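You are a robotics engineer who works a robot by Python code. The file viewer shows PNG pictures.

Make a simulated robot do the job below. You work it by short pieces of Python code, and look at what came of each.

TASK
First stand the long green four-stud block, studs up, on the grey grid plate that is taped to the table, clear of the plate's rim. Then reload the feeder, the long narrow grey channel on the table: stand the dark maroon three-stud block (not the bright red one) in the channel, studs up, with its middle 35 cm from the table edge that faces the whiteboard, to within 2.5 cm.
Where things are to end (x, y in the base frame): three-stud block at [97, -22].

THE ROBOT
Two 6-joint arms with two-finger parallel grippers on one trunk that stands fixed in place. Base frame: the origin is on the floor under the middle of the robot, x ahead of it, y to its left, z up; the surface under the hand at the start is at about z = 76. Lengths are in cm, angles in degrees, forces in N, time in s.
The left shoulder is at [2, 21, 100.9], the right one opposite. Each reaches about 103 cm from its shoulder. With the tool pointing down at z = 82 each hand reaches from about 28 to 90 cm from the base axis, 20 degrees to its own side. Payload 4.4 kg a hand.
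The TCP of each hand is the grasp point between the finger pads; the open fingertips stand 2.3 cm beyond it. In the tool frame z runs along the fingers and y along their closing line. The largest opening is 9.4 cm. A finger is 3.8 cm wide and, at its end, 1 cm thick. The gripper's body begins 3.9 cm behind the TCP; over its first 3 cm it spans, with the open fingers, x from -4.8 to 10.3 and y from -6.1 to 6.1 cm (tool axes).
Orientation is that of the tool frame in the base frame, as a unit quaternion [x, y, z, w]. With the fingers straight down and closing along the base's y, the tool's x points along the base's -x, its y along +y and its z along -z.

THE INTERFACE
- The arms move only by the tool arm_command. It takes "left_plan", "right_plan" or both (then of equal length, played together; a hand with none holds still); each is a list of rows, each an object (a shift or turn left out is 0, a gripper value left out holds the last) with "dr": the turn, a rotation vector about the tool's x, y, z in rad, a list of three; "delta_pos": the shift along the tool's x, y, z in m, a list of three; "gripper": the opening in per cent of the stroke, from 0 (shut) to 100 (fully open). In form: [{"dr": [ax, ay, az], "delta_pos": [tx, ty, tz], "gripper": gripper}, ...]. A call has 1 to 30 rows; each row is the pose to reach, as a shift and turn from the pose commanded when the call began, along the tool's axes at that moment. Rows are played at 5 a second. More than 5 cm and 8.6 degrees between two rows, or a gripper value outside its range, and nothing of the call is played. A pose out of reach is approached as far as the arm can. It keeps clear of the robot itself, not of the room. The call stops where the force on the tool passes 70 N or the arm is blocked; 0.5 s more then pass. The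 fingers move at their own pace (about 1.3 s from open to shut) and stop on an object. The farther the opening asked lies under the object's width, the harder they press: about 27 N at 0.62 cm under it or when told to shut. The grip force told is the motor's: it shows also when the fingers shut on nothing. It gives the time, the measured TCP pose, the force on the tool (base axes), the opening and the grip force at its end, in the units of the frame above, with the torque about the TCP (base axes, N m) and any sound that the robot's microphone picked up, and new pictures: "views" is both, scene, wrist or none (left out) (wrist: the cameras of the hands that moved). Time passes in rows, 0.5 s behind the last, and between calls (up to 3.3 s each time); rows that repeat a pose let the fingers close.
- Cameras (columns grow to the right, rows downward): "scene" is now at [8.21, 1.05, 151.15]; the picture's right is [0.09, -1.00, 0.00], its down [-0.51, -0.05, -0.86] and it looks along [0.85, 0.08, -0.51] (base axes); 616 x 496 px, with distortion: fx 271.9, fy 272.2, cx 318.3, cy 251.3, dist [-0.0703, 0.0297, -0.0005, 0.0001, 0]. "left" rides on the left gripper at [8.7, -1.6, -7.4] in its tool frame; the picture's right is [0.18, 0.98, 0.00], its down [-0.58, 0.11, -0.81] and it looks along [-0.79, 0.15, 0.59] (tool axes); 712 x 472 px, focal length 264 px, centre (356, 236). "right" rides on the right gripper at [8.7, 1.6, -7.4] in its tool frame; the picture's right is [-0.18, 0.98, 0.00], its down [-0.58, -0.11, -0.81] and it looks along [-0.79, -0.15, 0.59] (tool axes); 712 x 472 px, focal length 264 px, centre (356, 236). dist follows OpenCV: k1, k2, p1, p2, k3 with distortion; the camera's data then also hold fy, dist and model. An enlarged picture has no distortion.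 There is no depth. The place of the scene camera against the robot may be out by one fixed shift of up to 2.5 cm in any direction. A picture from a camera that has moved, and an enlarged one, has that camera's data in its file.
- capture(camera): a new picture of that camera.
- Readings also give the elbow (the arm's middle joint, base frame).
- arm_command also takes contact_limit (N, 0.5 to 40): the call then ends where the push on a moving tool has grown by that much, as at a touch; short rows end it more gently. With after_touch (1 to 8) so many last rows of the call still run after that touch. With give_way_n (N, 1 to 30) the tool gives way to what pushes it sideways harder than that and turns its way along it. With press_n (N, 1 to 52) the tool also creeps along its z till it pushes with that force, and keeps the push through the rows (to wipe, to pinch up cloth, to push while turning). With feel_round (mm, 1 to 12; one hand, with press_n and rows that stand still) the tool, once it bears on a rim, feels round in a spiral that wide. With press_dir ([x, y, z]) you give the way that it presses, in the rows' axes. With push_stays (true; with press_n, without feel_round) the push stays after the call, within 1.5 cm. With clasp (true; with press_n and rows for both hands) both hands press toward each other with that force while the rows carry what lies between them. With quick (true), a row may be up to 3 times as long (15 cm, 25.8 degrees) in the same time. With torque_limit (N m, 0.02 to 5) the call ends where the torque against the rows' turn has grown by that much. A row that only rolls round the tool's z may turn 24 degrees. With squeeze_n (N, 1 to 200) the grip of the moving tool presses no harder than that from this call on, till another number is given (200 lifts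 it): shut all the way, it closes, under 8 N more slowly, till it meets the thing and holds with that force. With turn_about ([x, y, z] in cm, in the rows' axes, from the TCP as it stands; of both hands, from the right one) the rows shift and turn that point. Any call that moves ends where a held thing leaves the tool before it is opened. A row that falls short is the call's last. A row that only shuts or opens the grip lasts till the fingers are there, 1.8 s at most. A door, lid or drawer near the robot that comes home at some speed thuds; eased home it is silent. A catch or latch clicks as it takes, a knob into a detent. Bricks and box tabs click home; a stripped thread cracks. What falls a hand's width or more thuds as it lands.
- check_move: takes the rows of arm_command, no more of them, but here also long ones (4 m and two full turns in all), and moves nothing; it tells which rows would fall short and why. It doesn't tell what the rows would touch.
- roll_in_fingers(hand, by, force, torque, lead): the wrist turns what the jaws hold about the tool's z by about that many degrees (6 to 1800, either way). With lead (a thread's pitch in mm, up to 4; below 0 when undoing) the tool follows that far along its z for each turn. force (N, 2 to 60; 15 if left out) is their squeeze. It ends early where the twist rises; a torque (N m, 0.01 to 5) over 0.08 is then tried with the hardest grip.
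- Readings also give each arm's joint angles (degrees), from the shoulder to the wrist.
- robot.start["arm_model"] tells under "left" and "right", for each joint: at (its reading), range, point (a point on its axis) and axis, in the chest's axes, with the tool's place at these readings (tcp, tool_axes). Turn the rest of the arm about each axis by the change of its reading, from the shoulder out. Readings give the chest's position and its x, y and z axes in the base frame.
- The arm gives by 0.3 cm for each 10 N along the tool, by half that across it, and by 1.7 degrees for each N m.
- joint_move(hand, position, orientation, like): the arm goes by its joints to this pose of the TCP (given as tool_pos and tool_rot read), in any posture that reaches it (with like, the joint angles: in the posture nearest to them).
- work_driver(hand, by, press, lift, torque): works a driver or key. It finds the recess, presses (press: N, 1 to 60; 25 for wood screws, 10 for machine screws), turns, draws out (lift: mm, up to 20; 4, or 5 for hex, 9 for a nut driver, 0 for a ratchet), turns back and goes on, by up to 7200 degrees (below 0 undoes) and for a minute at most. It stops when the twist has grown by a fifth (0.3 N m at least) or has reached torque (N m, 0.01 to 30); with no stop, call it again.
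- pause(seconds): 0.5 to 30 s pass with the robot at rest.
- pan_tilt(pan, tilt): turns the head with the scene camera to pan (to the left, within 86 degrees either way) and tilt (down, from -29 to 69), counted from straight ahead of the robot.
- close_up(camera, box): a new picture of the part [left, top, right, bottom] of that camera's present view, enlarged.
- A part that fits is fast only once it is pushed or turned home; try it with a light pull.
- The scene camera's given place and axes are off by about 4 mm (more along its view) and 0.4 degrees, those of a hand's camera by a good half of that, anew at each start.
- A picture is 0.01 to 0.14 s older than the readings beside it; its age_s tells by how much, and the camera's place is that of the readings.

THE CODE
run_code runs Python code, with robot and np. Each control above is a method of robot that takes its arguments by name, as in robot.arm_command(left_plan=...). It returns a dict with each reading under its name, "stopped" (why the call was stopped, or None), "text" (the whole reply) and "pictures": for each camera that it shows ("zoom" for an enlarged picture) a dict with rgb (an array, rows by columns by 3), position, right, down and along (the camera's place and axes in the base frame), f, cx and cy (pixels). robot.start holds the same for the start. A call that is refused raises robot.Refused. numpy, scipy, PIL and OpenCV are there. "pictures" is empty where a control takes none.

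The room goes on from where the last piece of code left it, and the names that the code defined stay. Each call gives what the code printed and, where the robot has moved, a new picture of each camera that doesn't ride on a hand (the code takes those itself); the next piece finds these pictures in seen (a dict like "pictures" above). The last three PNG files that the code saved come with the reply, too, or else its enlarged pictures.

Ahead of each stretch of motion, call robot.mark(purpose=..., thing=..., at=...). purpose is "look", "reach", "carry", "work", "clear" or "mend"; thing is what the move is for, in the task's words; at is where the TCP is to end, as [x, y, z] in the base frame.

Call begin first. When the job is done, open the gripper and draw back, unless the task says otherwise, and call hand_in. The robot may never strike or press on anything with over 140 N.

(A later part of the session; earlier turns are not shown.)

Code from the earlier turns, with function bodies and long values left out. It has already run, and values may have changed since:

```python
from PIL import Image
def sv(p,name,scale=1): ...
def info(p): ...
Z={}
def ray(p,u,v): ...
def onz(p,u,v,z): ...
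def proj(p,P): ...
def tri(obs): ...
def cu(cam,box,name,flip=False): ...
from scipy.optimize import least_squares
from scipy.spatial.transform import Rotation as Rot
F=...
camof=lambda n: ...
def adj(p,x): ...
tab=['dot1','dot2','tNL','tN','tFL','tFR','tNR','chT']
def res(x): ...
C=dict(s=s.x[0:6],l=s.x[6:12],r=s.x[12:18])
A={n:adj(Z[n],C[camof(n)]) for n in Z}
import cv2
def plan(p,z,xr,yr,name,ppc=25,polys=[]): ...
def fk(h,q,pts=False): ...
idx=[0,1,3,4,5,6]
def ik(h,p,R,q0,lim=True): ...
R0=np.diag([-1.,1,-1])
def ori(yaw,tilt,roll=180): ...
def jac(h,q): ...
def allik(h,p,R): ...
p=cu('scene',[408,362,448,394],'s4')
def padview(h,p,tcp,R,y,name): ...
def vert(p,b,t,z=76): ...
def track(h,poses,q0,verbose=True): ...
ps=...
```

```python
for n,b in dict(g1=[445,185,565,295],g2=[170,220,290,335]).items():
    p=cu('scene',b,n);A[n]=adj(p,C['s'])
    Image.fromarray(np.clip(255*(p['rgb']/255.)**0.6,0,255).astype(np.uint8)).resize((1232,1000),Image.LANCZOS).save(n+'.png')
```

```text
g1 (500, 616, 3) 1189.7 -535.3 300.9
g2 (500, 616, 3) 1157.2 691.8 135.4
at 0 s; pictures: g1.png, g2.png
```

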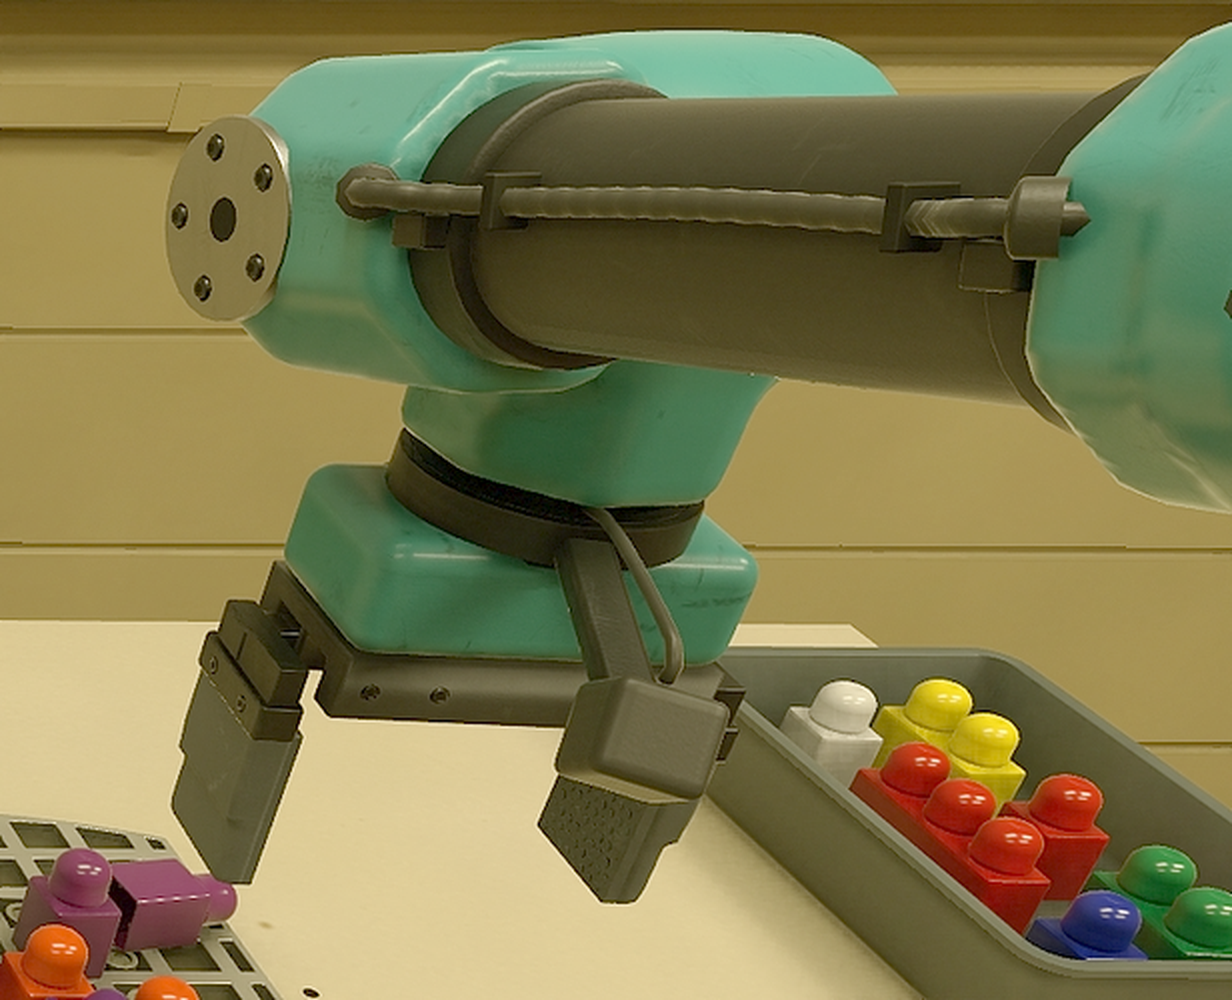

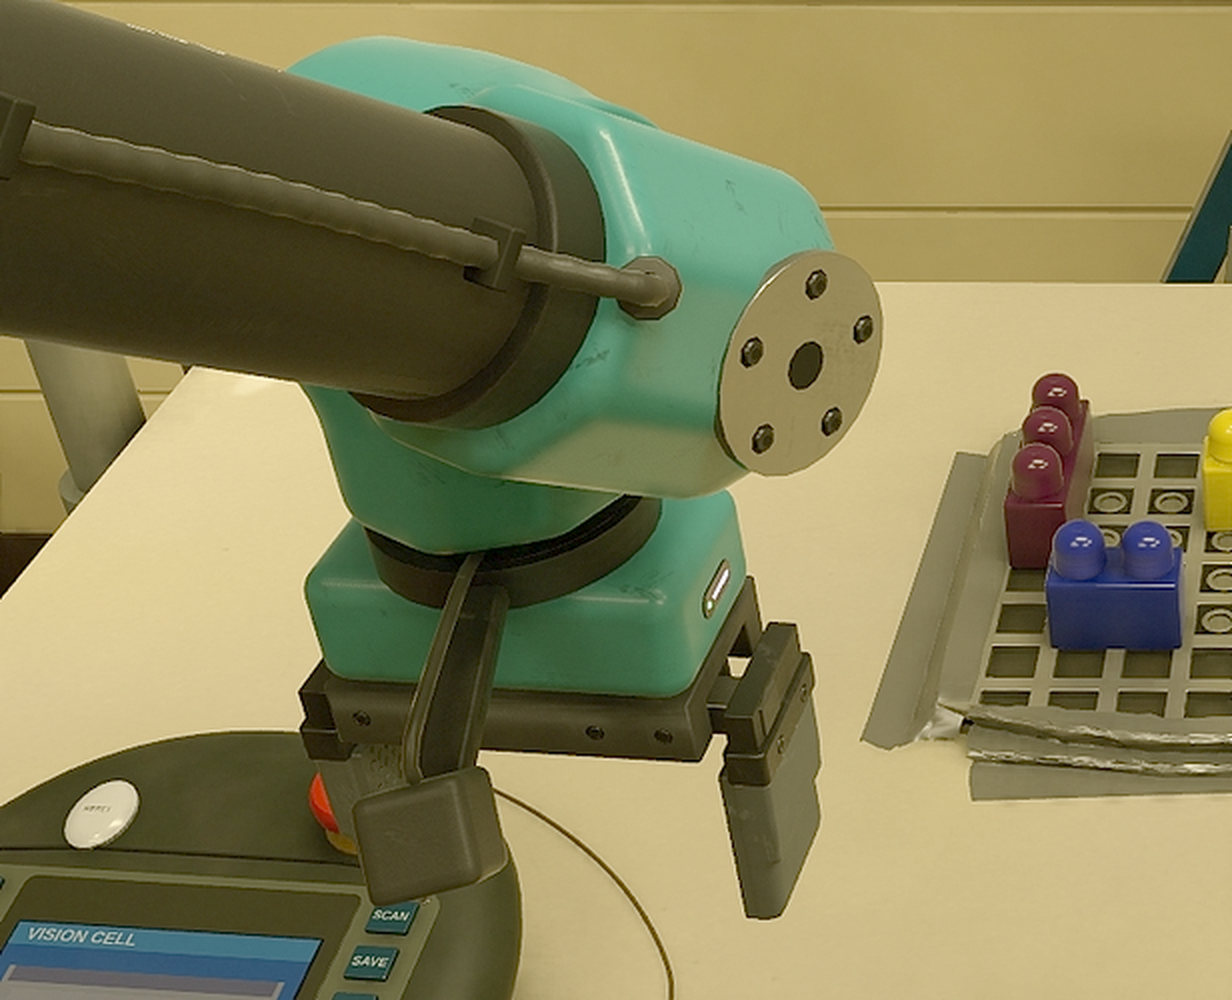

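```python
def boxedges(lo,hi):
    import itertools
    V=np.array(list(itertools.product(*zip(lo,hi))),float)
    return [(V[i],V[j]) for i in range(8) for j in range(i) if (V[i]!=V[j]).sum()==1]
def overlay(p,items,name,sc=2,gam=0.7):
    im=np.array(Image.fromarray(np.clip(255*(p['rgb']/255.)**gam,0,255).astype(np.uint8)).resize((int(p['rgb'].shape[1]*sc),int(p['rgb'].shape[0]*sc)),Image.LANCZOS))
    for E,T,R,col in items:
        for a,b in E:
            P=np.array([a,b])@R.T+T
            if ((P-p['position'])@p['along']).min()<0.5: continue
            uv=(proj(p,P)+0.0)*sc
            cv2.line(im,tuple(int(v) for v in uv[0]),tuple(int(v) for v in uv[1]),col,1,cv2.LINE_AA)
    Image.fromarray(im).save(name)
# rail corners by triangulation
for h,obs in [('right',[(A['g1'],330/2,716/2),(A['right0'],784/1.5,378/1.5)]),('right',[(A['g1'],350/2,655/2),(A['right0'],830/1.5,485/1.5)]),('left',[(A['g2'],699/2,761/2),(A['left0'],261/1.5,390/1.5)]),('left',[(A['g2'],691/2,700/2),(A['left0'],198/1.5,516/1.5)])]:
    X,e=tri(obs);print(h,R0.T@(X-robot.start[h+'_tool_pos']),e)
G=boxedges((-3,-5.7,-5.9),(3,5.7,-3.9))+boxedges((-3.2,-5.7,-9.5),(3.2,5.7,-5.9))+boxedges((-1.9,4.7,-3),(1.9,5.7,2.3))+boxedges((-1.9,-5.7,-3),(1.9,-4.7,2.3))
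overlay(A['g1'],[(G,np.array(robot.start['right_tool_pos']),R0,(255,0,0))],'g1.png')
overlay(A['g2'],[(G,np.array(robot.start['left_tool_pos']),R0,(255,0,0))],'g2.png')
```

```text
right [ 2.87  4.25 -4.21] [np.float64(0.08796965188828486), np.float64(0.08796965188826647)]
right [ 2.73  4.24 -5.94] [np.float64(0.19784748608977698), np.float64(0.19784748608980063)]
left [ 2.58 -4.92 -3.97] [np.float64(0.07118902644634474), np.float64(0.07118902644636528)]
left [ 2.49 -4.99 -5.89] [np.float64(0.02985317253508444), np.float64(0.029853172535093838)]
at 0 s; pictures: g1.png, g2.png
```

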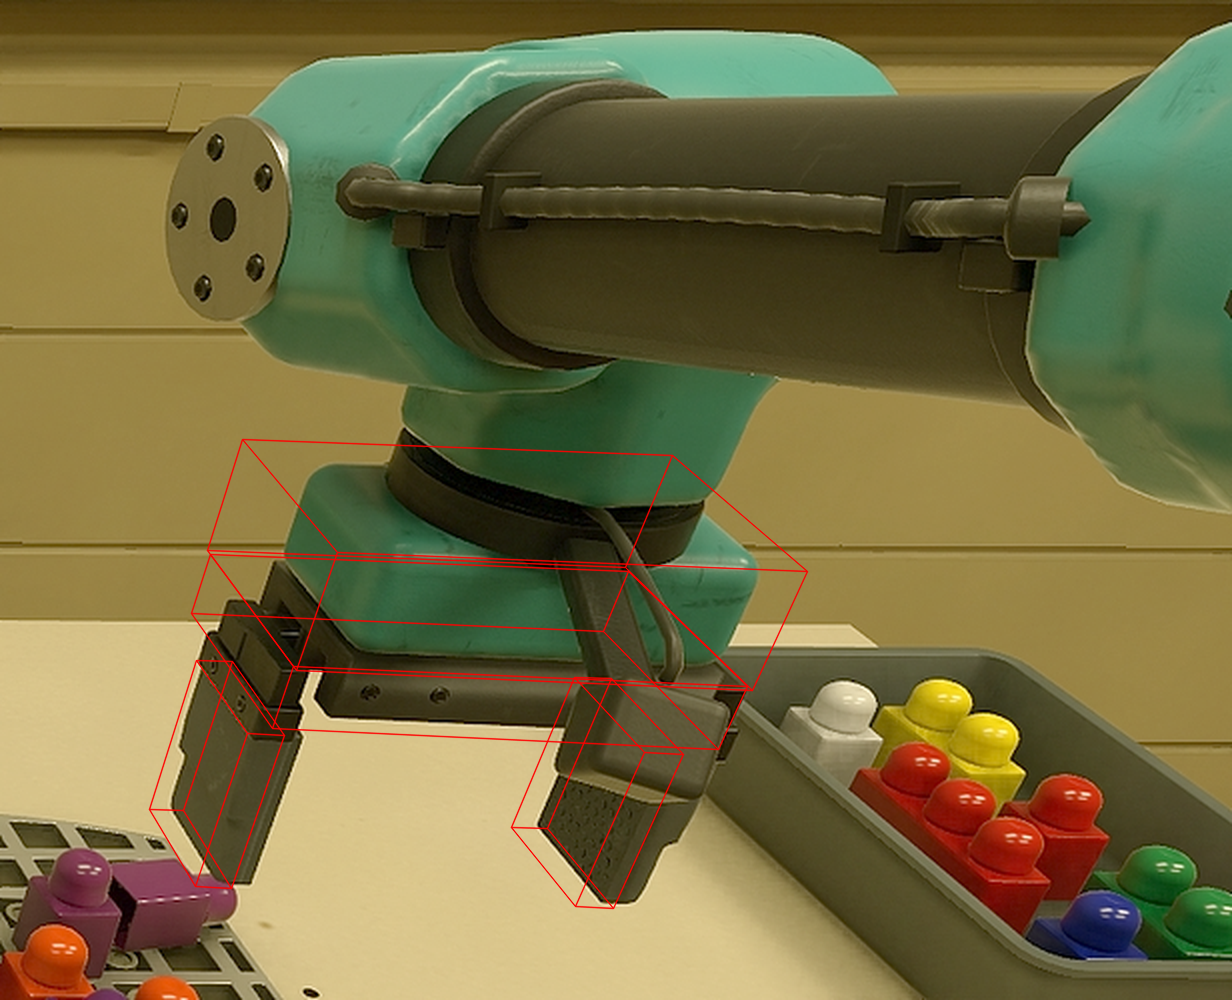

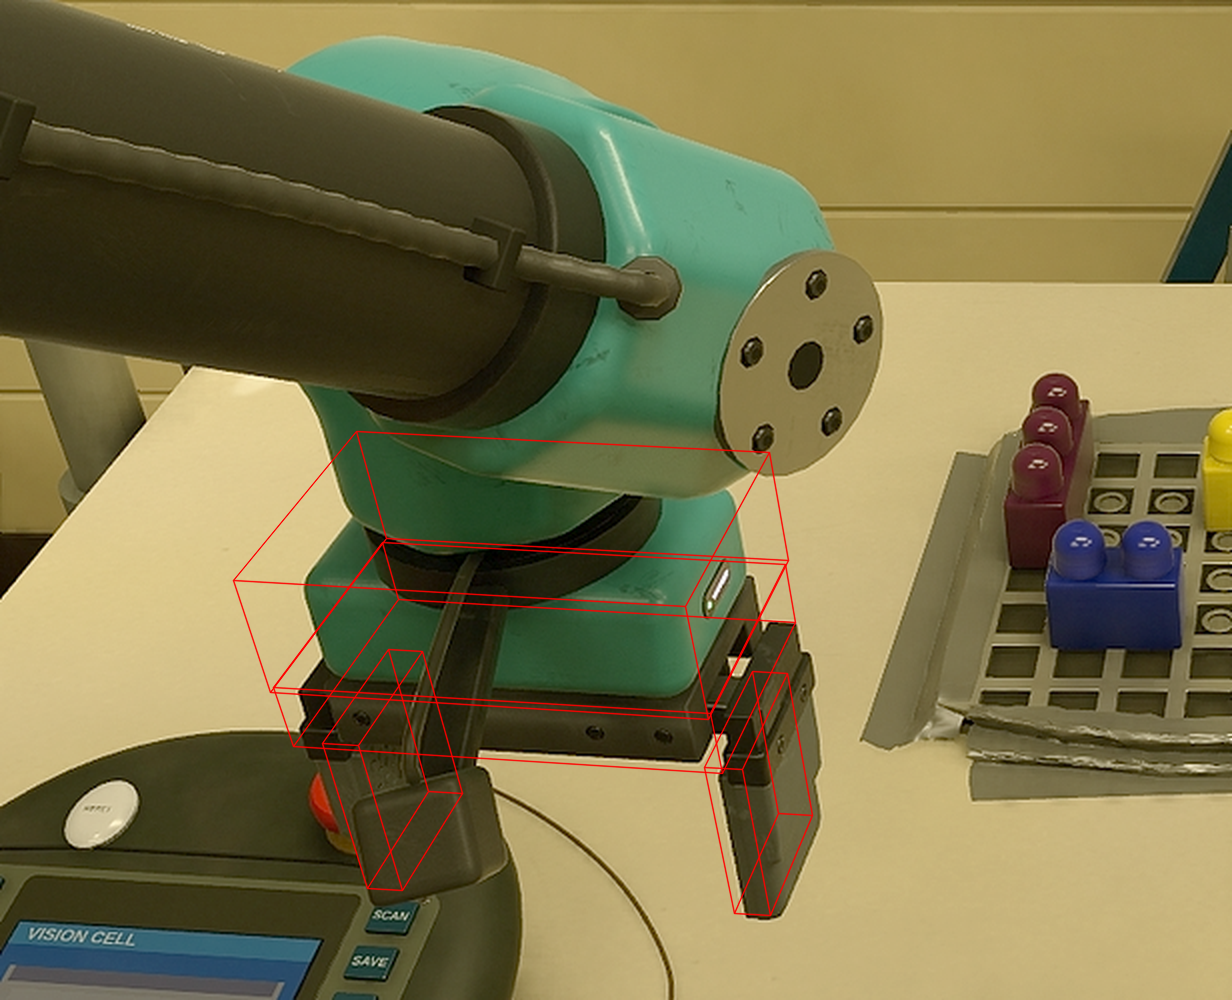

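```python
TP={n:None for n in Z}
POSE0={'l':(np.array(robot.start['left_tool_pos']),R0),'r':(np.array(robot.start['right_tool_pos']),R0)}
CAM={n:('s' if (n in('a','b','c') or n[0] in 'sg') else n[0]) for n in Z}
TR={n:(np.eye(3) if CAM[n]=='s' else R0) for n in Z}
def adjn(n,C):
    x=C[CAM[n]];R=TR[n];return adj(Z[n],np.r_[R@x[:3],R@x[3:]])
# gripper features: fn(g)->tool point ; g=[railx, railw, sa, sb, sz, railz2]
def h15(u,v):return ((u+.5)/1.5-.5,(v+.5)/1.5-.5)
def h2(u,v):return ((u+.5)/2-.5,(v+.5)/2-.5)
GF=[('r','right0',h15(370,253),lambda g:(1.9,-4.7,2.3),1.5),('r','right0',h15(418,326),lambda g:(-1.9,-4.7,2.3),1.5),
('r','right0',h15(693,199),lambda g:(1.9,4.7,2.3),1.5),('r','right0',h15(680,292),lambda g:(-1.9,4.7,2.3),1.5),
('r','right0',h15(784,378),lambda g:(g[0],g[1],-3.9),1.5),('r','right0',h15(285,423),lambda g:(g[0],-g[1],-3.9),1.5),
('r','right0',h15(296,462),lambda g:(g[5],-g[2],g[4]),.7),('r','right0',h15(386,455),lambda g:(g[5],-g[3],g[4]),.7),('r','right0',h15(633,436),lambda g:(g[5],g[3],g[4]),.7),('r','right0',h15(751,427),lambda g:(g[5],g[2],g[4]),.7),
('l','left0',h15(362,197),lambda g:(1.9,-4.7,2.3),1.5),('l','left0',h15(381,293),lambda g:(-1.9,-4.7,2.3),1.5),('l','left0',h15(652,322),lambda g:(-1.9,4.7,2.3),1.5),
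('l','left0',h15(261,390),lambda g:(g[0],-g[1],-3.9),1.5),('l','left0',h15(806,434),lambda g:(g[0],g[1],-3.9),2.5),
('l','left0',h15(290,444),lambda g:(g[5],-g[2],g[4]),.7),('l','left0',h15(420,452),lambda g:(g[5],-g[3],g[4]),.7),('l','left0',h15(690,470),lambda g:(g[5],g[3],g[4]),.7),('l','left0',h15(787,476),lambda g:(g[5],g[2],g[4]),.7),
('r','g1',h2(370,692),lambda g:(g[5],g[2],g[4]),1.5),('r','g1',h2(440,695),lambda g:(g[5],g[3],g[4]),1.5),('r','g1',h2(330,716),lambda g:(g[0],g[1],-3.9),2),
('r','g1',h2(539,821),lambda g:(-1.9,-4.7,2.3),2),('r','g1',h2(603,901),lambda g:(1.9,-4.7,2.3),2),
('l','g2',h2(664,736),lambda g:(g[5],-g[2],g[4]),1.5),('l','g2',h2(595,732),lambda g:(g[5],-g[3],g[4]),1.5),('l','g2',h2(361,718),lambda g:(g[5],g[2],g[4]),1.5),('l','g2',h2(699,761),lambda g:(g[0],-g[1],-3.9),2)]
def bundle(show=True):
    global C,A,XF
    names=list(F)
    X0=np.array([tri([(Z[n],u,v) for n,u,v in F[k]])[0] for k in names])
    def res(x):
        C=dict(s=x[0:6],l=x[6:12],r=x[12:18]);zt=x[18];g=x[19:25];X=x[25:].reshape(-1,3);o=[]
        AA={n:adjn(n,C) for n in set([o[0] for k in names for o in F[k]]+[t[1] for t in GF])}
        for h,n,uv,fn,sg in GF:
            T,R=POSE0[h];o+=list((proj(AA[n],T+R@np.array(fn(g)))-uv)/sg)
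        for k,P in zip(names,X):
            for n,u,v in F[k]:o+=list((proj(AA[n],P)-[u,v])/1.5)
            if k in tab:o.append((P[2]-zt)/0.05)
        o+=list(C['s'][:3]/1.5)+list(C['s'][3:]/0.005)
        for c in 'lr':o+=list(C[c][:3]/0.2)+list(C[c][3:]/0.003)
        return np.array(o)
    s=least_squares(res,np.r_[np.zeros(18),76,2.7,4.6,3.8,2.2,-4.9,2.7,X0.ravel()],loss='soft_l1')
    C=dict(s=s.x[0:6],l=s.x[6:12],r=s.x[12:18]);A={n:adjn(n,C) for n in Z};XF=dict(zip(names,s.x[25:].reshape(-1,3)))
    for c in C: print(c,C[c][:3],np.degrees(C[c][3:]))
    print('table',s.x[18],s.cost,s.x[19:25]);print(s.fun[:2*len(GF)].round(1))
    if show:
        for k in XF:print(k,XF[k])
bundle()
for tilt in (50,51,52,53):
    print(tilt);_=track('right',[((90,-23,89),ori(4.6,tilt)),((94.3,-22.6,81.2),ori(4.6,tilt)),((94.3,-22.6,86),ori(4.6,tilt)),((94,-5,87),ori(4.6,tilt)),((94.8,11.5,82.5),ori(4.6,tilt))],[7,72,0,60,-130,5,-73])
```

```text
s [-0.17  0.64 -1.58] [ 0.09  0.02 -0.42]
l [-0.4   0.18  0.33] [-0.2  -0.05  0.08]
r [ 0.01  0.26 -0.07] [-0.03  0.07 -0.05]
table 76.00689038131058 23.50400508474771 [ 2.51  4.64  3.9   2.13 -4.76  2.6 ]
[-0.1 -2.2  1.3  0.6 -0.7 -1.2 -1.4  1.4 -1.5  0.1 -1.7  0.8  0.1  0.
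  0.2  0.1  0.5 -0.   0.2 -0.1  0.9 -1.9  0.5  1.5 -1.4  3.  -0.7 -0.3
 -1.2  0.2 -0.  -0.4  0.3  0.2  0.1 -0.1  0.1  0.3  0.2  0.  -0.   0.
  0.2 -0.1 -1.2  0.5 -0.6  0.4 -0.3 -0.1 -0.1 -0.1  1.1 -0.  -0.2 -0.1]
dot1 [ 86.67 -49.25  76.  ]
dot2 [100.3  -55.69  76.01]
tNL [86.38 32.88 76.01]
tN [83.04 26.85 76.01]
tFL [109.3   34.03  76.01]
tFR [115.79   4.39  76.01]
tNR [83.3   6.57 76.01]
chT [116.76 -27.23  76.01]
ring1 [95.46 10.95 77.16]
ring2 [95.19 14.12 77.17]
ring3 [94.97 17.38 77.12]
ring4 [105.06  11.69  77.1 ]
gTL [ 91.4  -21.12  79.73]
gTR [ 91.85 -24.13  79.6 ]
p2c [108.96 -27.16  77.03]
p2r1 [103.02 -33.76  77.14]
p2r4 [ 93.38 -34.57  77.21]
blueBL [92.16 25.07 77.28]
blueBR [92.76 18.86 77.18]
marBL [97.86 28.42 77.43]
50
[ 90 -23  89] [   7.   59.   76. -144.    7.  -59.] 0.0 det 0.16 elbow [ 44. -33. 119.] fa [ 55. -32. 113.] wr [ 76. -24. 100.]
[ 94.3 -22.6  81.2] [   8.   71.   62. -137.    5.  -66.] 0.0 det 0.12 elbow [ 47. -31. 110.] fa [ 58. -30. 104.] wr [ 81. -24.  93.]
[ 94.3 -22.6  86. ] [   5.   66.   66. -121.    6.  -81.] 0.0 det 0.13 elbow [ 46. -30. 113.] fa [ 58. -29. 108.] wr [ 81. -24.  97.]
[94 -5 87] [  -8.   71.   63. -105.   16.  -87.] 0.0 det 0.23 elbow [ 47. -19. 113.] fa [ 58. -15. 109.] wr [80. -6. 98.]
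[94.8 11.5 82.5] [ -21.   96.   22.  -61.   29. -127.] 0.12 det 0.0 elbow [45. -2. 98.] fa [56.  3. 98.] wr [81. 10. 94.]
51
[ 90 -23  89] [   7.   59.   75. -150.    7.  -52.] 0.0 det 0.15 elbow [ 44. -33. 118.] fa [ 55. -32. 113.] wr [ 76. -24. 100.]
[ 94.3 -22.6  81.2] [   8.   71.   61. -145.    4.  -58.] 0.0 det 0.11 elbow [ 47. -31. 109.] fa [ 58. -31. 104.] wr [ 81. -24.  92.]
[ 94.3 -22.6  86. ] [   6.   67.   65. -130.    5.  -73.] 0.0 det 0.13 elbow [ 46. -30. 113.] fa [ 58. -30. 108.] wr [ 81. -24.  97.]
[94 -5 87] [  -8.   71.   64. -110.   16.  -83.] 0.0 det 0.24 elbow [ 47. -19. 113.] fa [ 58. -16. 109.] wr [80. -6. 98.]
[94.8 11.5 82.5] [ -21.   94.   27.  -67.   27. -120.] 0.0 det 0.04 elbow [45. -3. 99.] fa [57.  2. 98.] wr [81. 10. 94.]
52
[ 90 -23  89] [   8.   59.   74. -157.    7.  -46.] 0.0 det 0.14 elbow [ 44. -33. 118.] fa [ 55. -33. 113.] wr [ 76. -24. 100.]
[ 94.3 -22.6  81.2] [   9.   71.   59. -154.    4.  -50.] 0.0 det 0.09 elbow [ 47. -31. 109.] fa [ 59. -31. 104.] wr [ 80. -24.  92.]
[ 94.3 -22.6  86. ] [   7.   67.   64. -138.    5.  -64.] 0.0 det 0.12 elbow [ 46. -31. 113.] fa [ 58. -31. 108.] wr [ 80. -24.  97.]
[94 -5 87] [  -7.   71.   64. -115.   16.  -78.] 0.0 det 0.24 elbow [ 47. -19. 113.] fa [ 58. -16. 108.] wr [80. -6. 98.]
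[94.8 11.5 82.5] [ -20.   92.   32.  -74.   25. -113.] 0.0 det 0.07 elbow [ 46.  -4. 101.] fa [57.  1. 99.] wr [81. 10. 93.]
53
[ 90 -23  89] [   8.   59.   73. -163.    7.  -41.] 0.0 det 0.14 elbow [ 44. -33. 118.] fa [ 55. -33. 113.] wr [ 76. -24. 100.]
[ 94.3 -22.6  81.2] [   9.   71.   58. -163.    3.  -42.] 0.0 det 0.08 elbow [ 47. -32. 109.] fa [ 59. -32. 104.] wr [ 80. -24.  92.]
[ 94.3 -22.6  86. ] [   7.   67.   63. -147.    5.  -56.] 0.0 det 0.11 elbow [ 46. -31. 113.] fa [ 58. -31. 108.] wr [ 80. -24.  97.]
[94 -5 87] [  -7.   71.   64. -120.   16.  -74.] 0.0 det 0.25 elbow [ 47. -20. 113.] fa [ 58. -17. 108.] wr [80. -6. 98.]
[94.8 11.5 82.5] [ -20.   91.   34.  -81.   24. -106.] 0.0 det 0.09 elbow [ 46.  -4. 101.] fa [57.  1. 99.] wr [81. 10. 93.]
at 0 s; pictures: none, as the robot has not moved
```

```python
CMD={h:(np.array(robot.start[h+'_tool_pos'],float),R0.copy()) for h in('left','right')}
LAST=robot.start
def meas(h,r=None):
    r=r or LAST;return np.array(r[h+'_tool_pos'],float),Rot.from_quat(r[h+'_tool_rot']).as_matrix()
def rows(h,poses):
    p0,Rc=CMD[h];out=[]
    for t in poses:
        d=dict(delta_pos=(Rc.T@(np.array(t[0],float)-p0)/100).tolist(),dr=Rot.from_matrix(Rc.T@t[1]).as_rotvec().tolist())
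        if len(t)>2 and t[2] is not None:d['gripper']=float(t[2])
        out.append(d)
    return out
def ease(n,a=0.2):
    t=(np.arange(n)+.5)/n;v=np.minimum(1,np.minimum(t,1-t)/a+0.1);return np.cumsum(v)/v.sum()
def steps(h,poses):
    P=[CMD[h]]+list(poses)
    return max(np.linalg.norm(np.array(a[0])-b[0]) for a,b in zip(P,P[1:])),max(np.degrees(Rot.from_matrix(a[1].T@b[1]).magnitude()) for a,b in zip(P,P[1:]))
def report(h,r):
    p,R=meas(h,r)
    print(h,'t',r['t'],'pos',p,'err',p-CMD[h][0],'rot err',np.degrees(Rot.from_matrix(R@CMD[h][1].T).as_rotvec()),'F',r[h+'_contact_force'],'w',r[h+'_gripper_width'],'gf',r[h+'_grip_force'],'q',r[h+'_joint angles'],'stopped',r['stopped'])
def go(h,poses,**kw):
    global LAST
    r=robot.arm_command(**{h+'_plan':rows(h,poses)},**kw);LAST=r
    CMD[h]=(np.array(poses[-1][0],float),poses[-1][1]);report(h,r)
    if r['stopped']:print(r['text']);CMD[h]=(meas(h,r)[0],CMD[h][1])
    return r
def bez(P,s):
    P=[np.array(p,float) for p in P]
    while len(P)>1:P=[a*(1-s)+b*s for a,b in zip(P,P[1:])]
    return P[0]
YAW=4.6;U=np.array([np.cos(np.radians(YAW)),np.sin(np.radians(YAW)),0]);V=np.array([-U[1],U[0],0]);UP=np.array([0,0,1.])
gfront=(XF['gTL']+XF['gTR'])/2;print(gfront)
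gp=gfront+2.8*U;gp[2]=81.2
pre=gp-2.5*U+5.5*UP;print(gp,pre)
p0=CMD['right'][0]
path=[(bez([p0,(83,-25,101),pre],s),ori(YAW*s,51*s,-180*s),100-35*s) for s in ease(27,0.15)]
print(steps('right',path))
_=track('right',[(a,b) for a,b,c in path[::2]],robot.start['right_joint angles'])
print(robot.check_move(right_plan=rows('right',path+[(gp,ori(YAW,51)),(gp+7*UP,ori(YAW,51)),((94.5,11.2,82.5),ori(YAW,51))]))['text'])
```

```text
[ 91.62 -22.63  79.67]
[ 94.41 -22.41  81.2 ] [ 91.92 -22.61  86.7 ]
(np.float64(1.7284593661774577), np.float64(8.062135259184943))
[ 67.3 -35.6 110. ] [ -2.  32.  80. -21.  70.   8.] 0.0 det 0.76 elbow [ 30. -33. 136.] fa [ 43. -32. 136.] wr [ 67. -36. 128.]
[ 68.9 -34.6 109. ] [ -2.  33.  79. -22.  67.  -1.] 0.0 det 0.75 elbow [ 31. -32. 136.] fa [ 43. -32. 135.] wr [ 68. -35. 127.]
[ 71.4 -32.9 107.4] [ -3.  35.  79. -23.  61. -14.] 0.0 det 0.71 elbow [ 32. -32. 135.] fa [ 45. -31. 134.] wr [ 69. -33. 125.]
[ 73.9 -31.4 105.7] [ -3.  38.  79. -25.  55. -28.] 0.0 det 0.67 elbow [ 34. -31. 134.] fa [ 46. -30. 133.] wr [ 70. -31. 123.]
[ 76.2 -29.9 104. ] [ -4.  40.  78. -27.  49. -41.] 0.0 det 0.62 elbow [ 35. -30. 133.] fa [ 47. -29. 131.] wr [ 71. -30. 121.]
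[ 78.5 -28.6 102.1] [ -4.  42.  78. -29.  43. -54.] 0.0 det 0.56 elbow [ 36. -30. 132.] fa [ 49. -28. 129.] wr [ 72. -29. 119.]
[ 80.7 -27.4 100.2] [ -4.  45.  78. -32.  37. -66.] 0.0 det 0.49 elbow [ 38. -29. 130.] fa [ 50. -27. 128.] wr [ 73. -28. 116.]
[ 82.8 -26.3  98.2] [ -4.  47.  78. -37.  31. -77.] 0.0 det 0.4 elbow [ 39. -29. 129.] fa [ 51. -27. 126.] wr [ 74. -27. 114.]
[ 84.7 -25.3  96.1] [ -3.  50.  78. -44.  25. -86.] 0.0 det 0.31 elbow [ 40. -28. 127.] fa [ 52. -26. 123.] wr [ 75. -26. 111.]
[ 86.6 -24.5  94. ] [ -2.  52.  79. -56.  18. -91.] 0.0 det 0.22 elbow [ 41. -28. 125.] fa [ 53. -26. 121.] wr [ 76. -25. 108.]
[ 88.4 -23.8  91.8] [  0.  55.  80. -79.  12. -85.] 0.0 det 0.16 elbow [ 43. -29. 123.] fa [ 54. -27. 118.] wr [ 77. -25. 105.]
[ 90.1 -23.2  89.5] [   4.   58.   77. -110.    9.  -71.] 0.0 det 0.17 elbow [ 44. -31. 120.] fa [ 55. -30. 114.] wr [ 77. -24. 102.]
[ 91.4 -22.8  87.5] [   6.   62.   73. -136.    7.  -61.] 0.0 det 0.16 elbow [ 45. -32. 117.] fa [ 56. -31. 111.] wr [ 78. -24.  99.]
[ 91.9 -22.6  86.7] [   7.   63.   70. -146.    6.  -57.] 0.0 det 0.14 elbow [ 45. -32. 115.] fa [ 57. -32. 110.] wr [ 78. -24.  98.]
right hand would fall short: row 26 (row 26: the arm is stretched; short by 0.6 cm and 239.0 degrees; another posture of the arm reaches the last pose)
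at 0 s; pictures: scene
```

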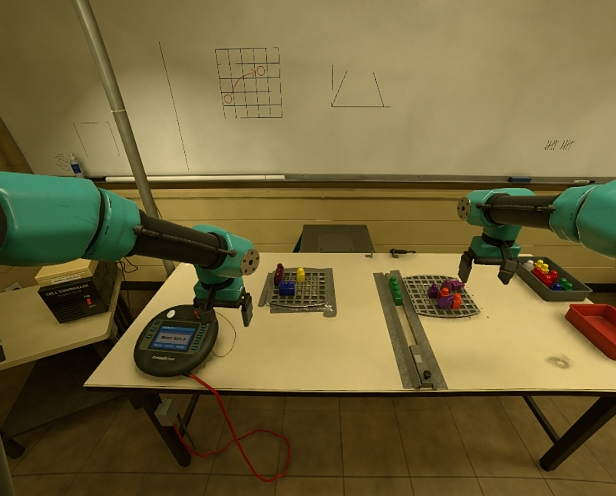

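```python
def rows(h,poses):
    p0,Rc=CMD[h];out=[];prev=np.zeros(3)
    for t in poses:
        v=Rot.from_matrix(Rc.T@t[1]).as_rotvec();a=np.linalg.norm(v)
        if a>1e-6:
            w=v*(a-2*np.pi)/a
            if np.linalg.norm(w-prev)<np.linalg.norm(v-prev):v=w
        prev=v
        d=dict(delta_pos=(Rc.T@(np.array(t[0],float)-p0)/100).tolist(),dr=v.tolist())
        if len(t)>2 and t[2] is not None:d['gripper']=float(t[2])
        out.append(d)
    return out
RG=ori(YAW,51)
print(robot.check_move(right_plan=rows('right',path+[(gp,RG),(gp+7*UP,RG),((94.5,11.2,82.5),RG)]))['text'])
print(robot.check_move(right_plan=rows('right',path+[(gp,RG),(gp+7*UP,RG),((95.2,11.5,82.5),RG)]))['text'])
```

```text
every row is in reach
right hand would fall short: row 30 (row 30: the arm is stretched; short by 0.5 cm and 0.0 degrees; no clear posture reaches the last pose from here)
at 0 s; pictures: scene
```

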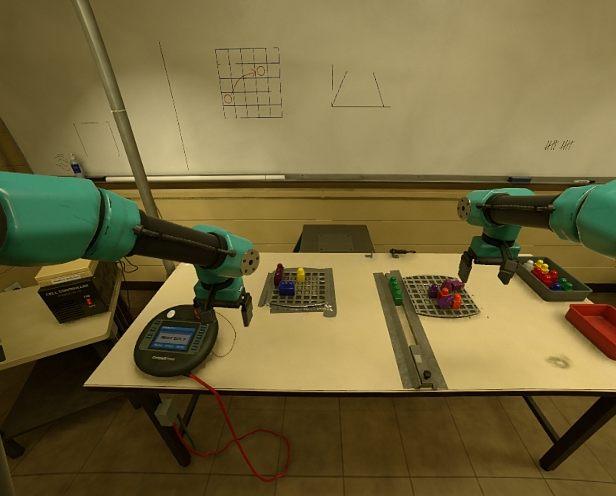

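```python
robot.mark(purpose='reach',thing='long green four-stud block',at=gp.round(1).tolist())
r=go('right',path,views='wrist')
def reg(n,p,cam):
    Z[n]=p;CAM[n]=cam[0];TR[n]=np.eye(3) if cam=='scene' else meas(cam)[1];A[n]=adjn(n,C);return A[n]
def cu2(cam,box,n):
    p=cu(cam,box,n);return reg(n,p,cam)
reg('rA',r['pictures']['right'],'right')
def circ(c,r,n=20):
    P=[np.array(c)+[r*np.cos(a),r*np.sin(a),0] for a in np.linspace(0,2*np.pi,n+1)];return list(zip(P,P[1:]))
def blockE(n,pitch=3.15,w=3.1,h=3.75):
    L=n*pitch-(pitch-w);E=boxedges((-L/2,-w/2,0),(L/2,w/2,h))
    for i in range(n):E+=circ(((i-(n-1)/2)*pitch,0,h),1.28)
    return E
Rz=lambda a:Rot.from_euler('z',a,degrees=True).as_matrix()
gc=gfront+6.27*U;gc[2]=76
overlay(A['rA'],[(blockE(4),gc,Rz(YAW),(255,0,255))],'o.png')
```

```text
right t 6.0 pos [ 91.86 -22.86  86.6 ] err [-0.06 -0.25 -0.1 ] rot err [0.18 0.13 0.06] F [0.1, 0.6, -1.2] w 6.28 gf 0.0 q [7.3, 63.0, 0.0, 70.0, -147.2, 6.0, -55.6] stopped None
at 6 s; pictures: scene, o.png
```

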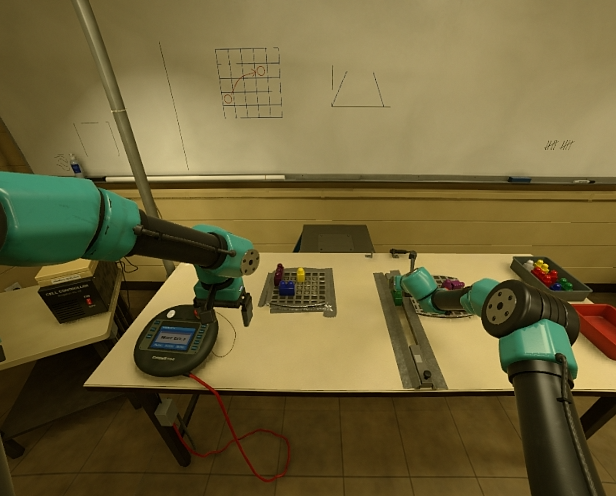

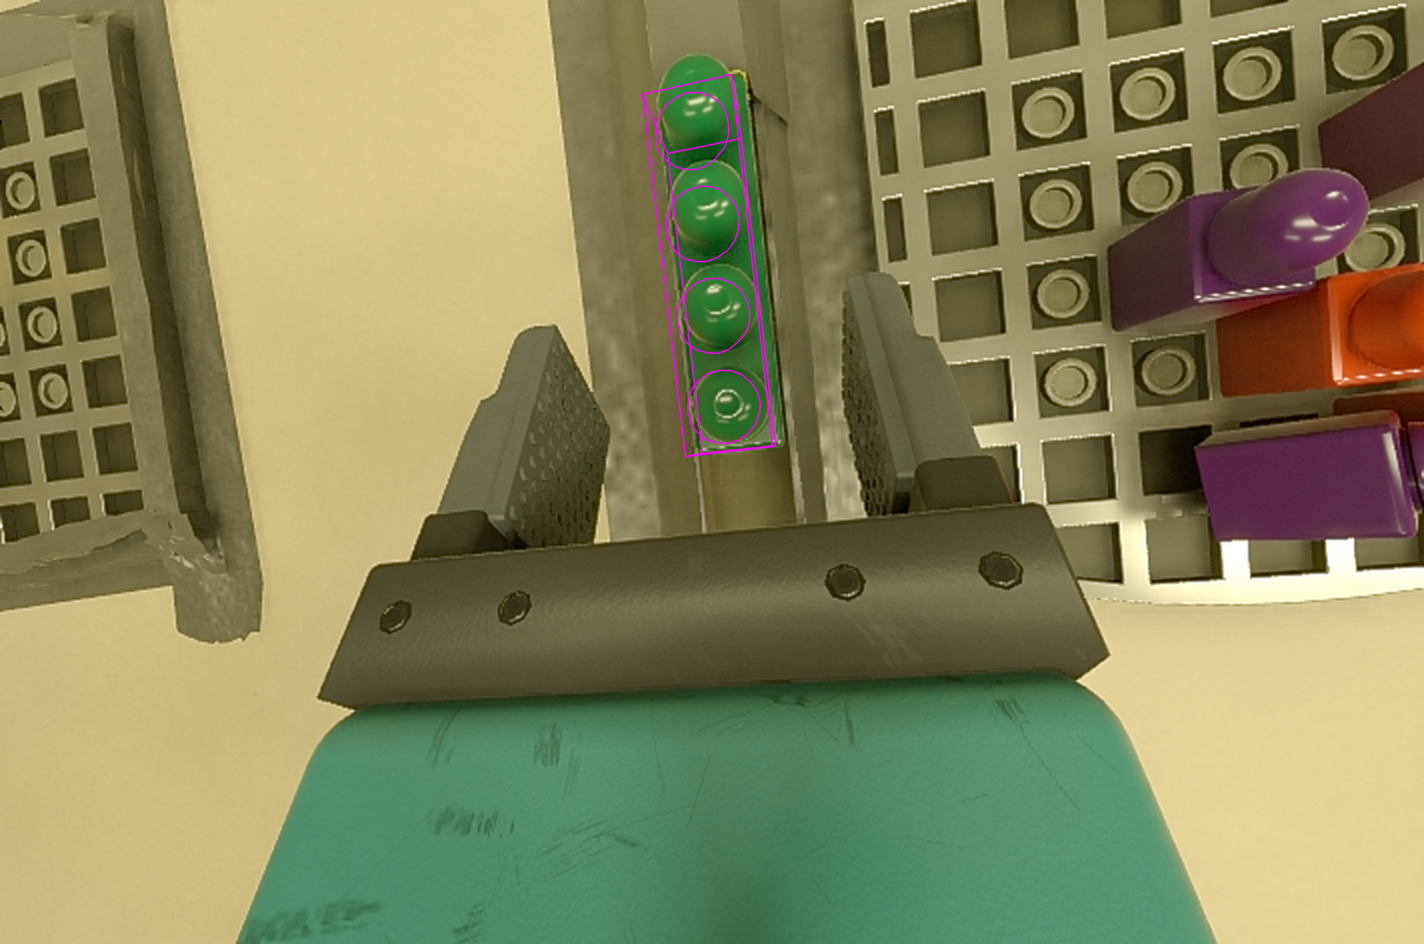

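```python
r=robot.capture(camera='right');LAST=r;report('right',r)
p=cu2('right',[260,15,460,275],'rB')
overlay(p,[],'rB.png')
p=cu2('left',[0,100,170,300],'lB')
overlay(p,[],'lB.png',gam=0.55)
```

```text
Traceback (most recent call last):
  File "code17", line 1, in <module>
    r=robot.capture(camera='right');LAST=r;report('right',r)
                                           ~~~~~~^^^^^^^^^^^
  File "code14", line 18, in report
    p,R=meas(h,r)
        ~~~~^^^^^
  File "code14", line 4, in meas
    r=r or LAST;return np.array(r[h+'_tool_pos'],float),Rot.from_quat(r[h+'_tool_rot']).as_matrix()
                                ~^^^^^^^^^^^^^^^
KeyError: 'right_tool_pos'
at 6 s; pictures: none, as the robot has not moved
```

```python
print(r.keys(),r['text'],info(r['pictures']['right']),info(Z['rA']))
def reg(n,p,cam):
    Z[n]=p;CAM[n]=cam[0];TR[n]=np.eye(3) if cam=='scene' else CMD[cam][1];A[n]=adjn(n,C);return A[n]
p=cu2('right',[260,15,460,275],'rB')
overlay(p,[],'rB.png')
p=cu2('left',[0,140,170,340],'lB')
overlay(p,[],'lB.png',gam=0.55)
```

```text
dict_keys(['stopped', 'text', 'taken', 'pictures']) taken {'position': array([ 91.84, -24.5 ,  98.08]), 'right': array([-0.04, -0.99, -0.15]), 'down': array([-1.  ,  0.03,  0.06]), 'along': array([-0.05,  0.15, -0.99]), 'f': 264.4, 'cx': 356.0, 'cy': 236.0, 'age_s': 0.052} {'position': array([ 91.84, -24.5 ,  98.08]), 'right': array([-0.04, -0.99, -0.15]), 'down': array([-1.  ,  0.03,  0.06]), 'along': array([-0.05,  0.15, -0.99]), 'f': 264.4, 'cx': 356.0, 'cy': 236.0, 'age_s': 0.052}
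rB (472, 712, 3) 480.1 348.7 401.2
lB (472, 712, 3) 624.1 840.2 226.6
at 6 s; pictures: rB.png, lB.png
```

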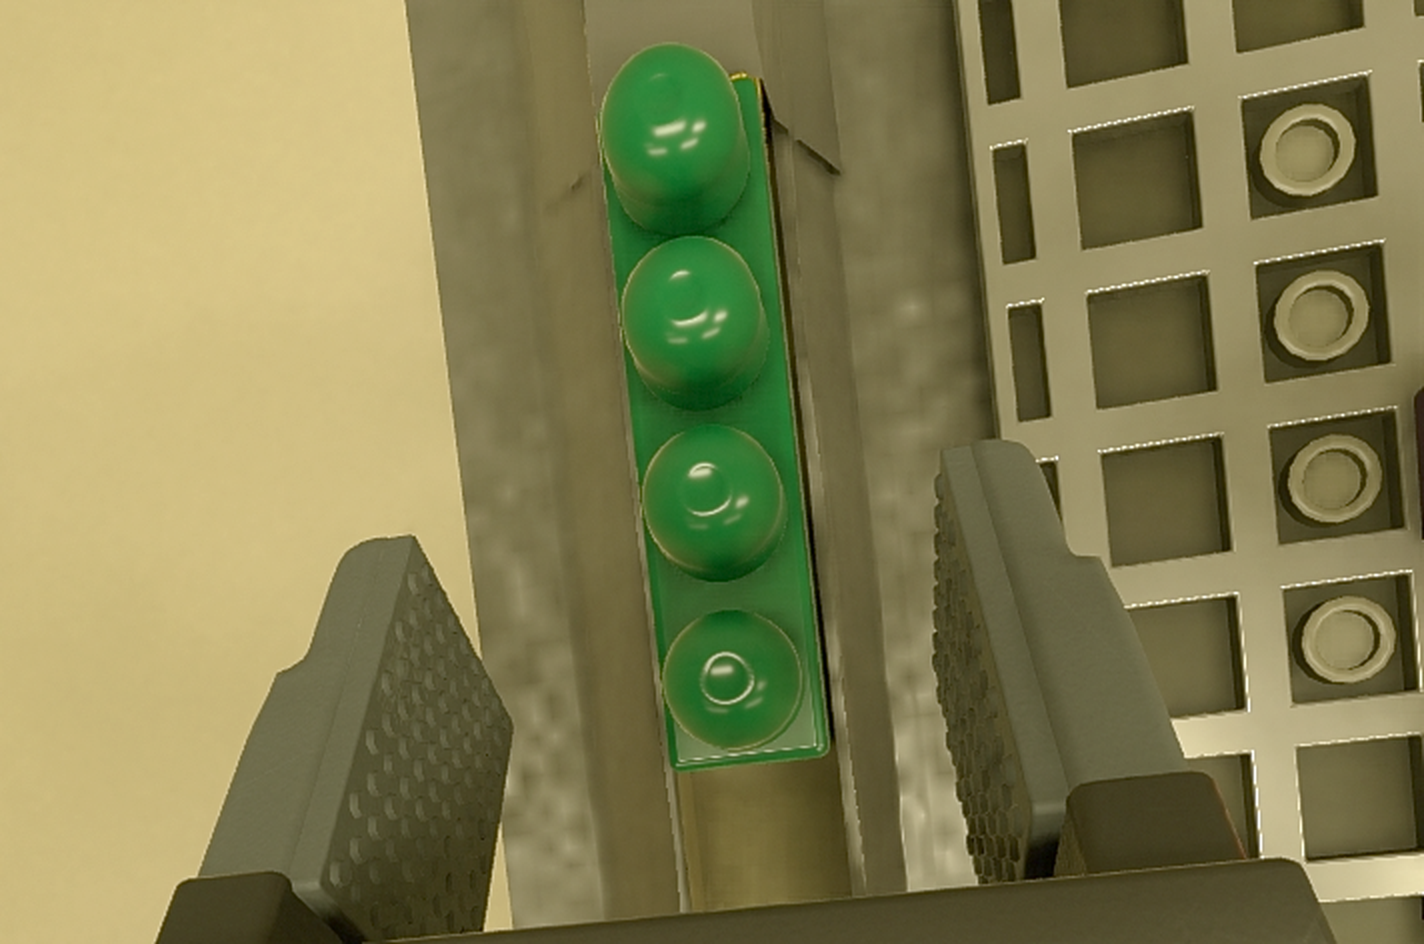

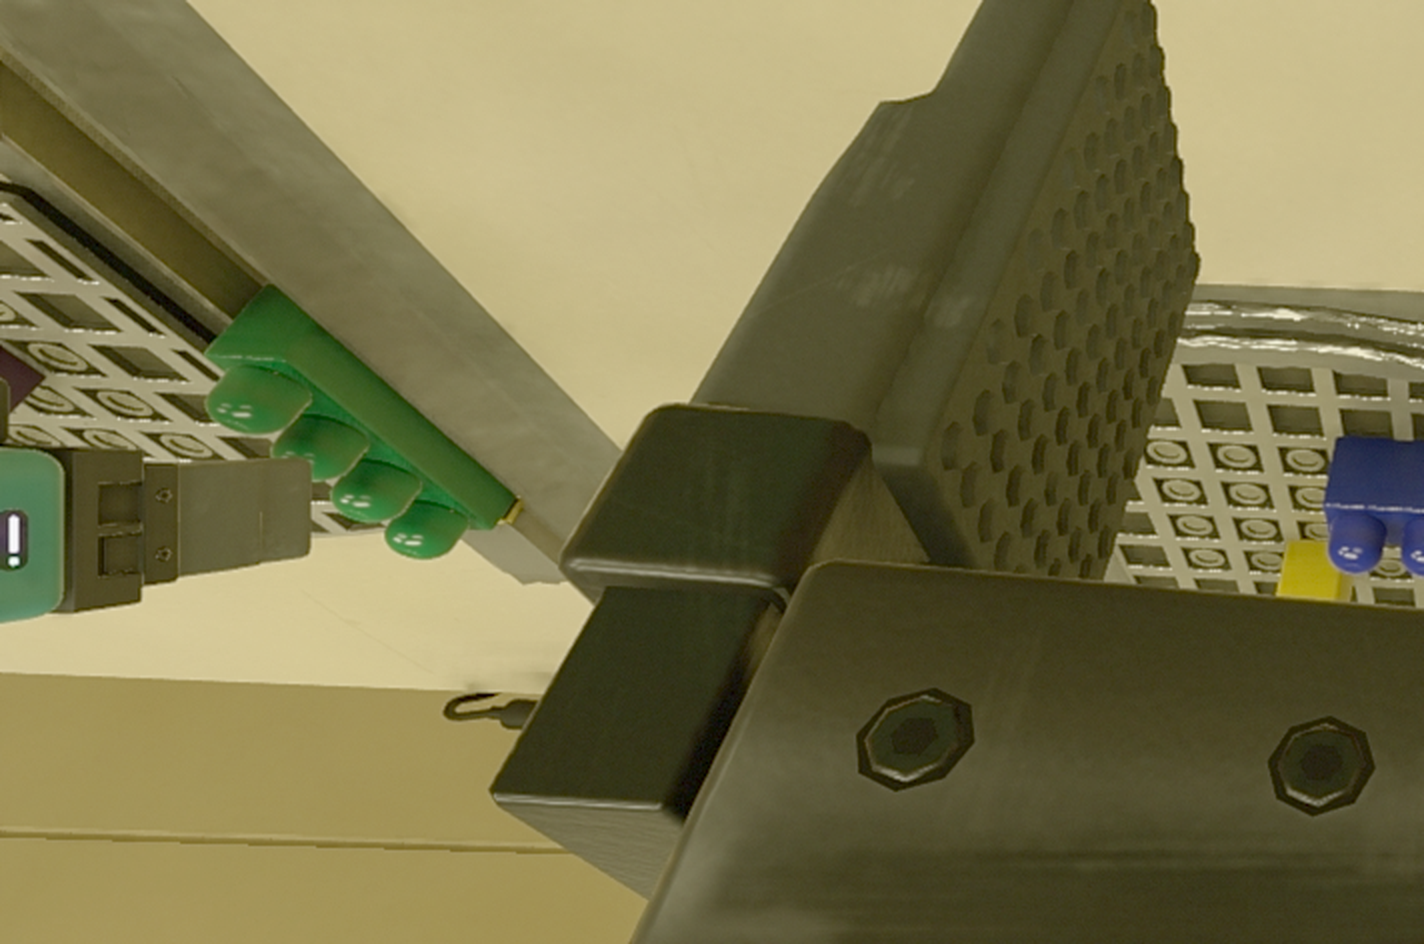

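```python
p=A['rB']
for n,uv,z in [('FL',(672,771),79.7),('FR',(830,755),79.7),('BR',(759,77),79.7),('s1',(728,677),82),('s2',(706,489),82),('s3',(684,298),82),('s4',(660,97),82),('railL',(681,900),77.9),('railLb',(693,900),76),('railR',(853,890),77.9),('railR2',(768,100),77.9)]:
    print(n,onz(p,*h2(*uv),z))
print('FL',tri([(p,*h2(674,769)),(A['s1'],258,366),(A['l2'],219,168)]))
print('FR',tri([(p,*h2(828,753)),(A['s1'],341,364),(A['l2'],159,163)]))
print('ring',tri([(p,*h2(1348,640)),(A['c'],288,253),(A['r1'],398,192)]),XF['p2r4'])
print('ring',tri([(p,*h2(1307,150)),(A['s1'],531,239),(A['r1'],424,307)]),XF['p2r1'])
T,R=np.array([91.86,-22.86,86.6]),RG
G=boxedges((-2.6,-4.65,-5.9),(2.6,4.65,-3.9))+boxedges((-1.9,3.14,-3),(1.9,4.14,2.3))+boxedges((-1.9,-4.14,-3),(1.9,-3.14,2.3))
overlay(p,[(G,T,R,(255,0,0))],'o.png')
```

```text
FL [ 91.54 -21.53  79.7 ]
FR [ 91.74 -24.58  79.7 ]
BR [104.31 -23.64  79.7 ]
s1 [ 93.12 -22.94  82.  ]
s2 [ 96.26 -22.68  82.  ]
s3 [ 99.4  -22.43  82.  ]
s4 [102.65 -22.15  82.  ]
railL [ 88.73 -21.3   77.9 ]
railLb [ 88.44 -21.26  76.  ]
railR [ 88.9  -24.96  77.9 ]
railR2 [105.05 -23.7   77.9 ]
FL (array([ 91.63, -21.37,  79.53]), [np.float64(0.17471991111749233), np.float64(0.17106339213772961), np.float64(0.06138996874035259)])
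FR (array([ 91.89, -24.32,  79.5 ]), [np.float64(0.24675696513528425), np.float64(0.19430914431122795), np.float64(0.06512869465961134)])
ring (array([ 93.59, -34.69,  77.08]), [np.float64(0.19198857105489125), np.float64(0.052472521702775075), np.float64(0.14349852611240782)]) [ 93.38 -34.57  77.21]
ring (array([103.1 , -33.88,  77.15]), [np.float64(0.2401131573494263), np.float64(0.14851921093168702), np.float64(0.09668135431850879)]) [103.02 -33.76  77.14]
at 6 s; pictures: o.png
```

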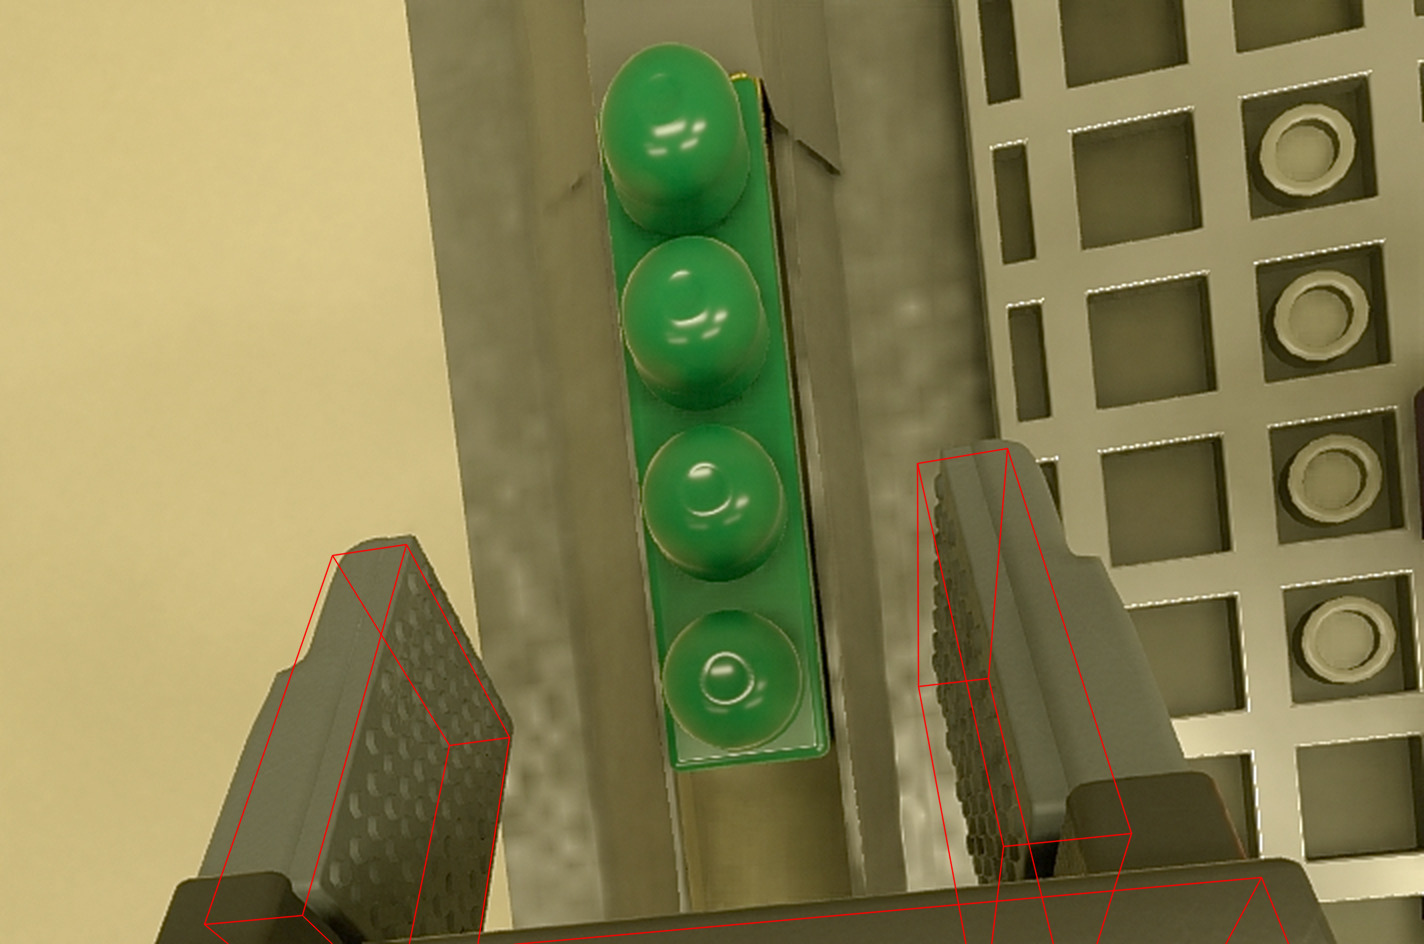

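```python
CH=np.array([0,0,100.9])
print('fk now',fk('right',[7.3,63.0,0,70.0,-147.2,6.0,-55.6])[0],robot.start['right_tool_rot'])
HE={}
for h in('left','right'):
    T,R=POSE0[h[0]];a=A[h+'0'];HE[h]={'position':R.T@(a['position']-T),**{k:R.T@a[k] for k in('right','down','along')}}
def handcam(h,p,T=None,R=None):
    T=CMD[h][0] if T is None else T;R=CMD[h][1] if R is None else R
    q=dict(p);q['position']=T+R@HE[h]['position']
    for k in('right','down','along'):q[k]=R@HE[h][k]
    return q
def camtcp(h,p):
    T,R=POSE0[h[0]];a=Z[h+'0']
    M0=np.array([a[k] for k in('right','down','along')]).T;M=np.array([p[k] for k in('right','down','along')]).T
    Rn=Rot.from_matrix(M@M0.T@R).as_matrix();return p['position']-Rn@R.T@(a['position']-T),Rn
print('cam tcp',camtcp('right',Z['rB'])[0],np.degrees(Rot.from_matrix(camtcp('right',Z['rB'])[1]@RG.T).as_rotvec()))
p=handcam('right',Z['rB'])
s1=onz(p,*h2(728,677),82);s4=onz(p,*h2(660,97),82);print(s1,s4)
gp=s1+1.2*U;gp[2]=81.25;print(gp)
p0=CMD['right'][0]
r=go('right',[(bez([p0,gp+2*UP,gp],s),RG,60) for s in ease(7,0.3)],views='wrist')
print('fk',fk('right',r['right_joint angles'])[0],'cam',camtcp('right',r['pictures']['right'])[0])
p=handcam('right',cu('right',[260,15,460,275],'rB'))
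gc=(s1+s4)/2;gc[2]=76
overlay(p,[(blockE(4),gc,Rz(YAW),(255,0,255))],'rB.png')
p=cu2('left',[0,180,120,280],'lB');overlay(p,[],'lB.png',sc=1.5,gam=0.55)
```

```text
fk now [ 91.85 -22.72  86.67] [0.0, 1.0, 0.0, 0.0]
cam tcp [ 92.04 -23.05  86.7 ] [ 0.21 -0.09  0.04]
[ 93.   -22.52  82.  ] [102.51 -21.73  82.  ]
[ 94.19 -22.42  81.25]
right t 7.8 pos [ 94.14 -22.51  81.29] err [-0.05 -0.09  0.04] rot err [0.18 0.13 0.06] F [-0.2, 0.5, 0.2] w 5.6 gf 0.1 q [8.2, 70.6, 0.0, 61.1, -146.7, 4.6, -56.7] stopped None
fk [ 94.17 -22.45  81.33] cam [ 94.3  -22.8   81.25]
rB (472, 712, 3) 480.1 348.7 401.2
lB (472, 712, 3) 1248.2 1680.3 264.3
at 8 s; pictures: scene, rB.png, lB.png
```

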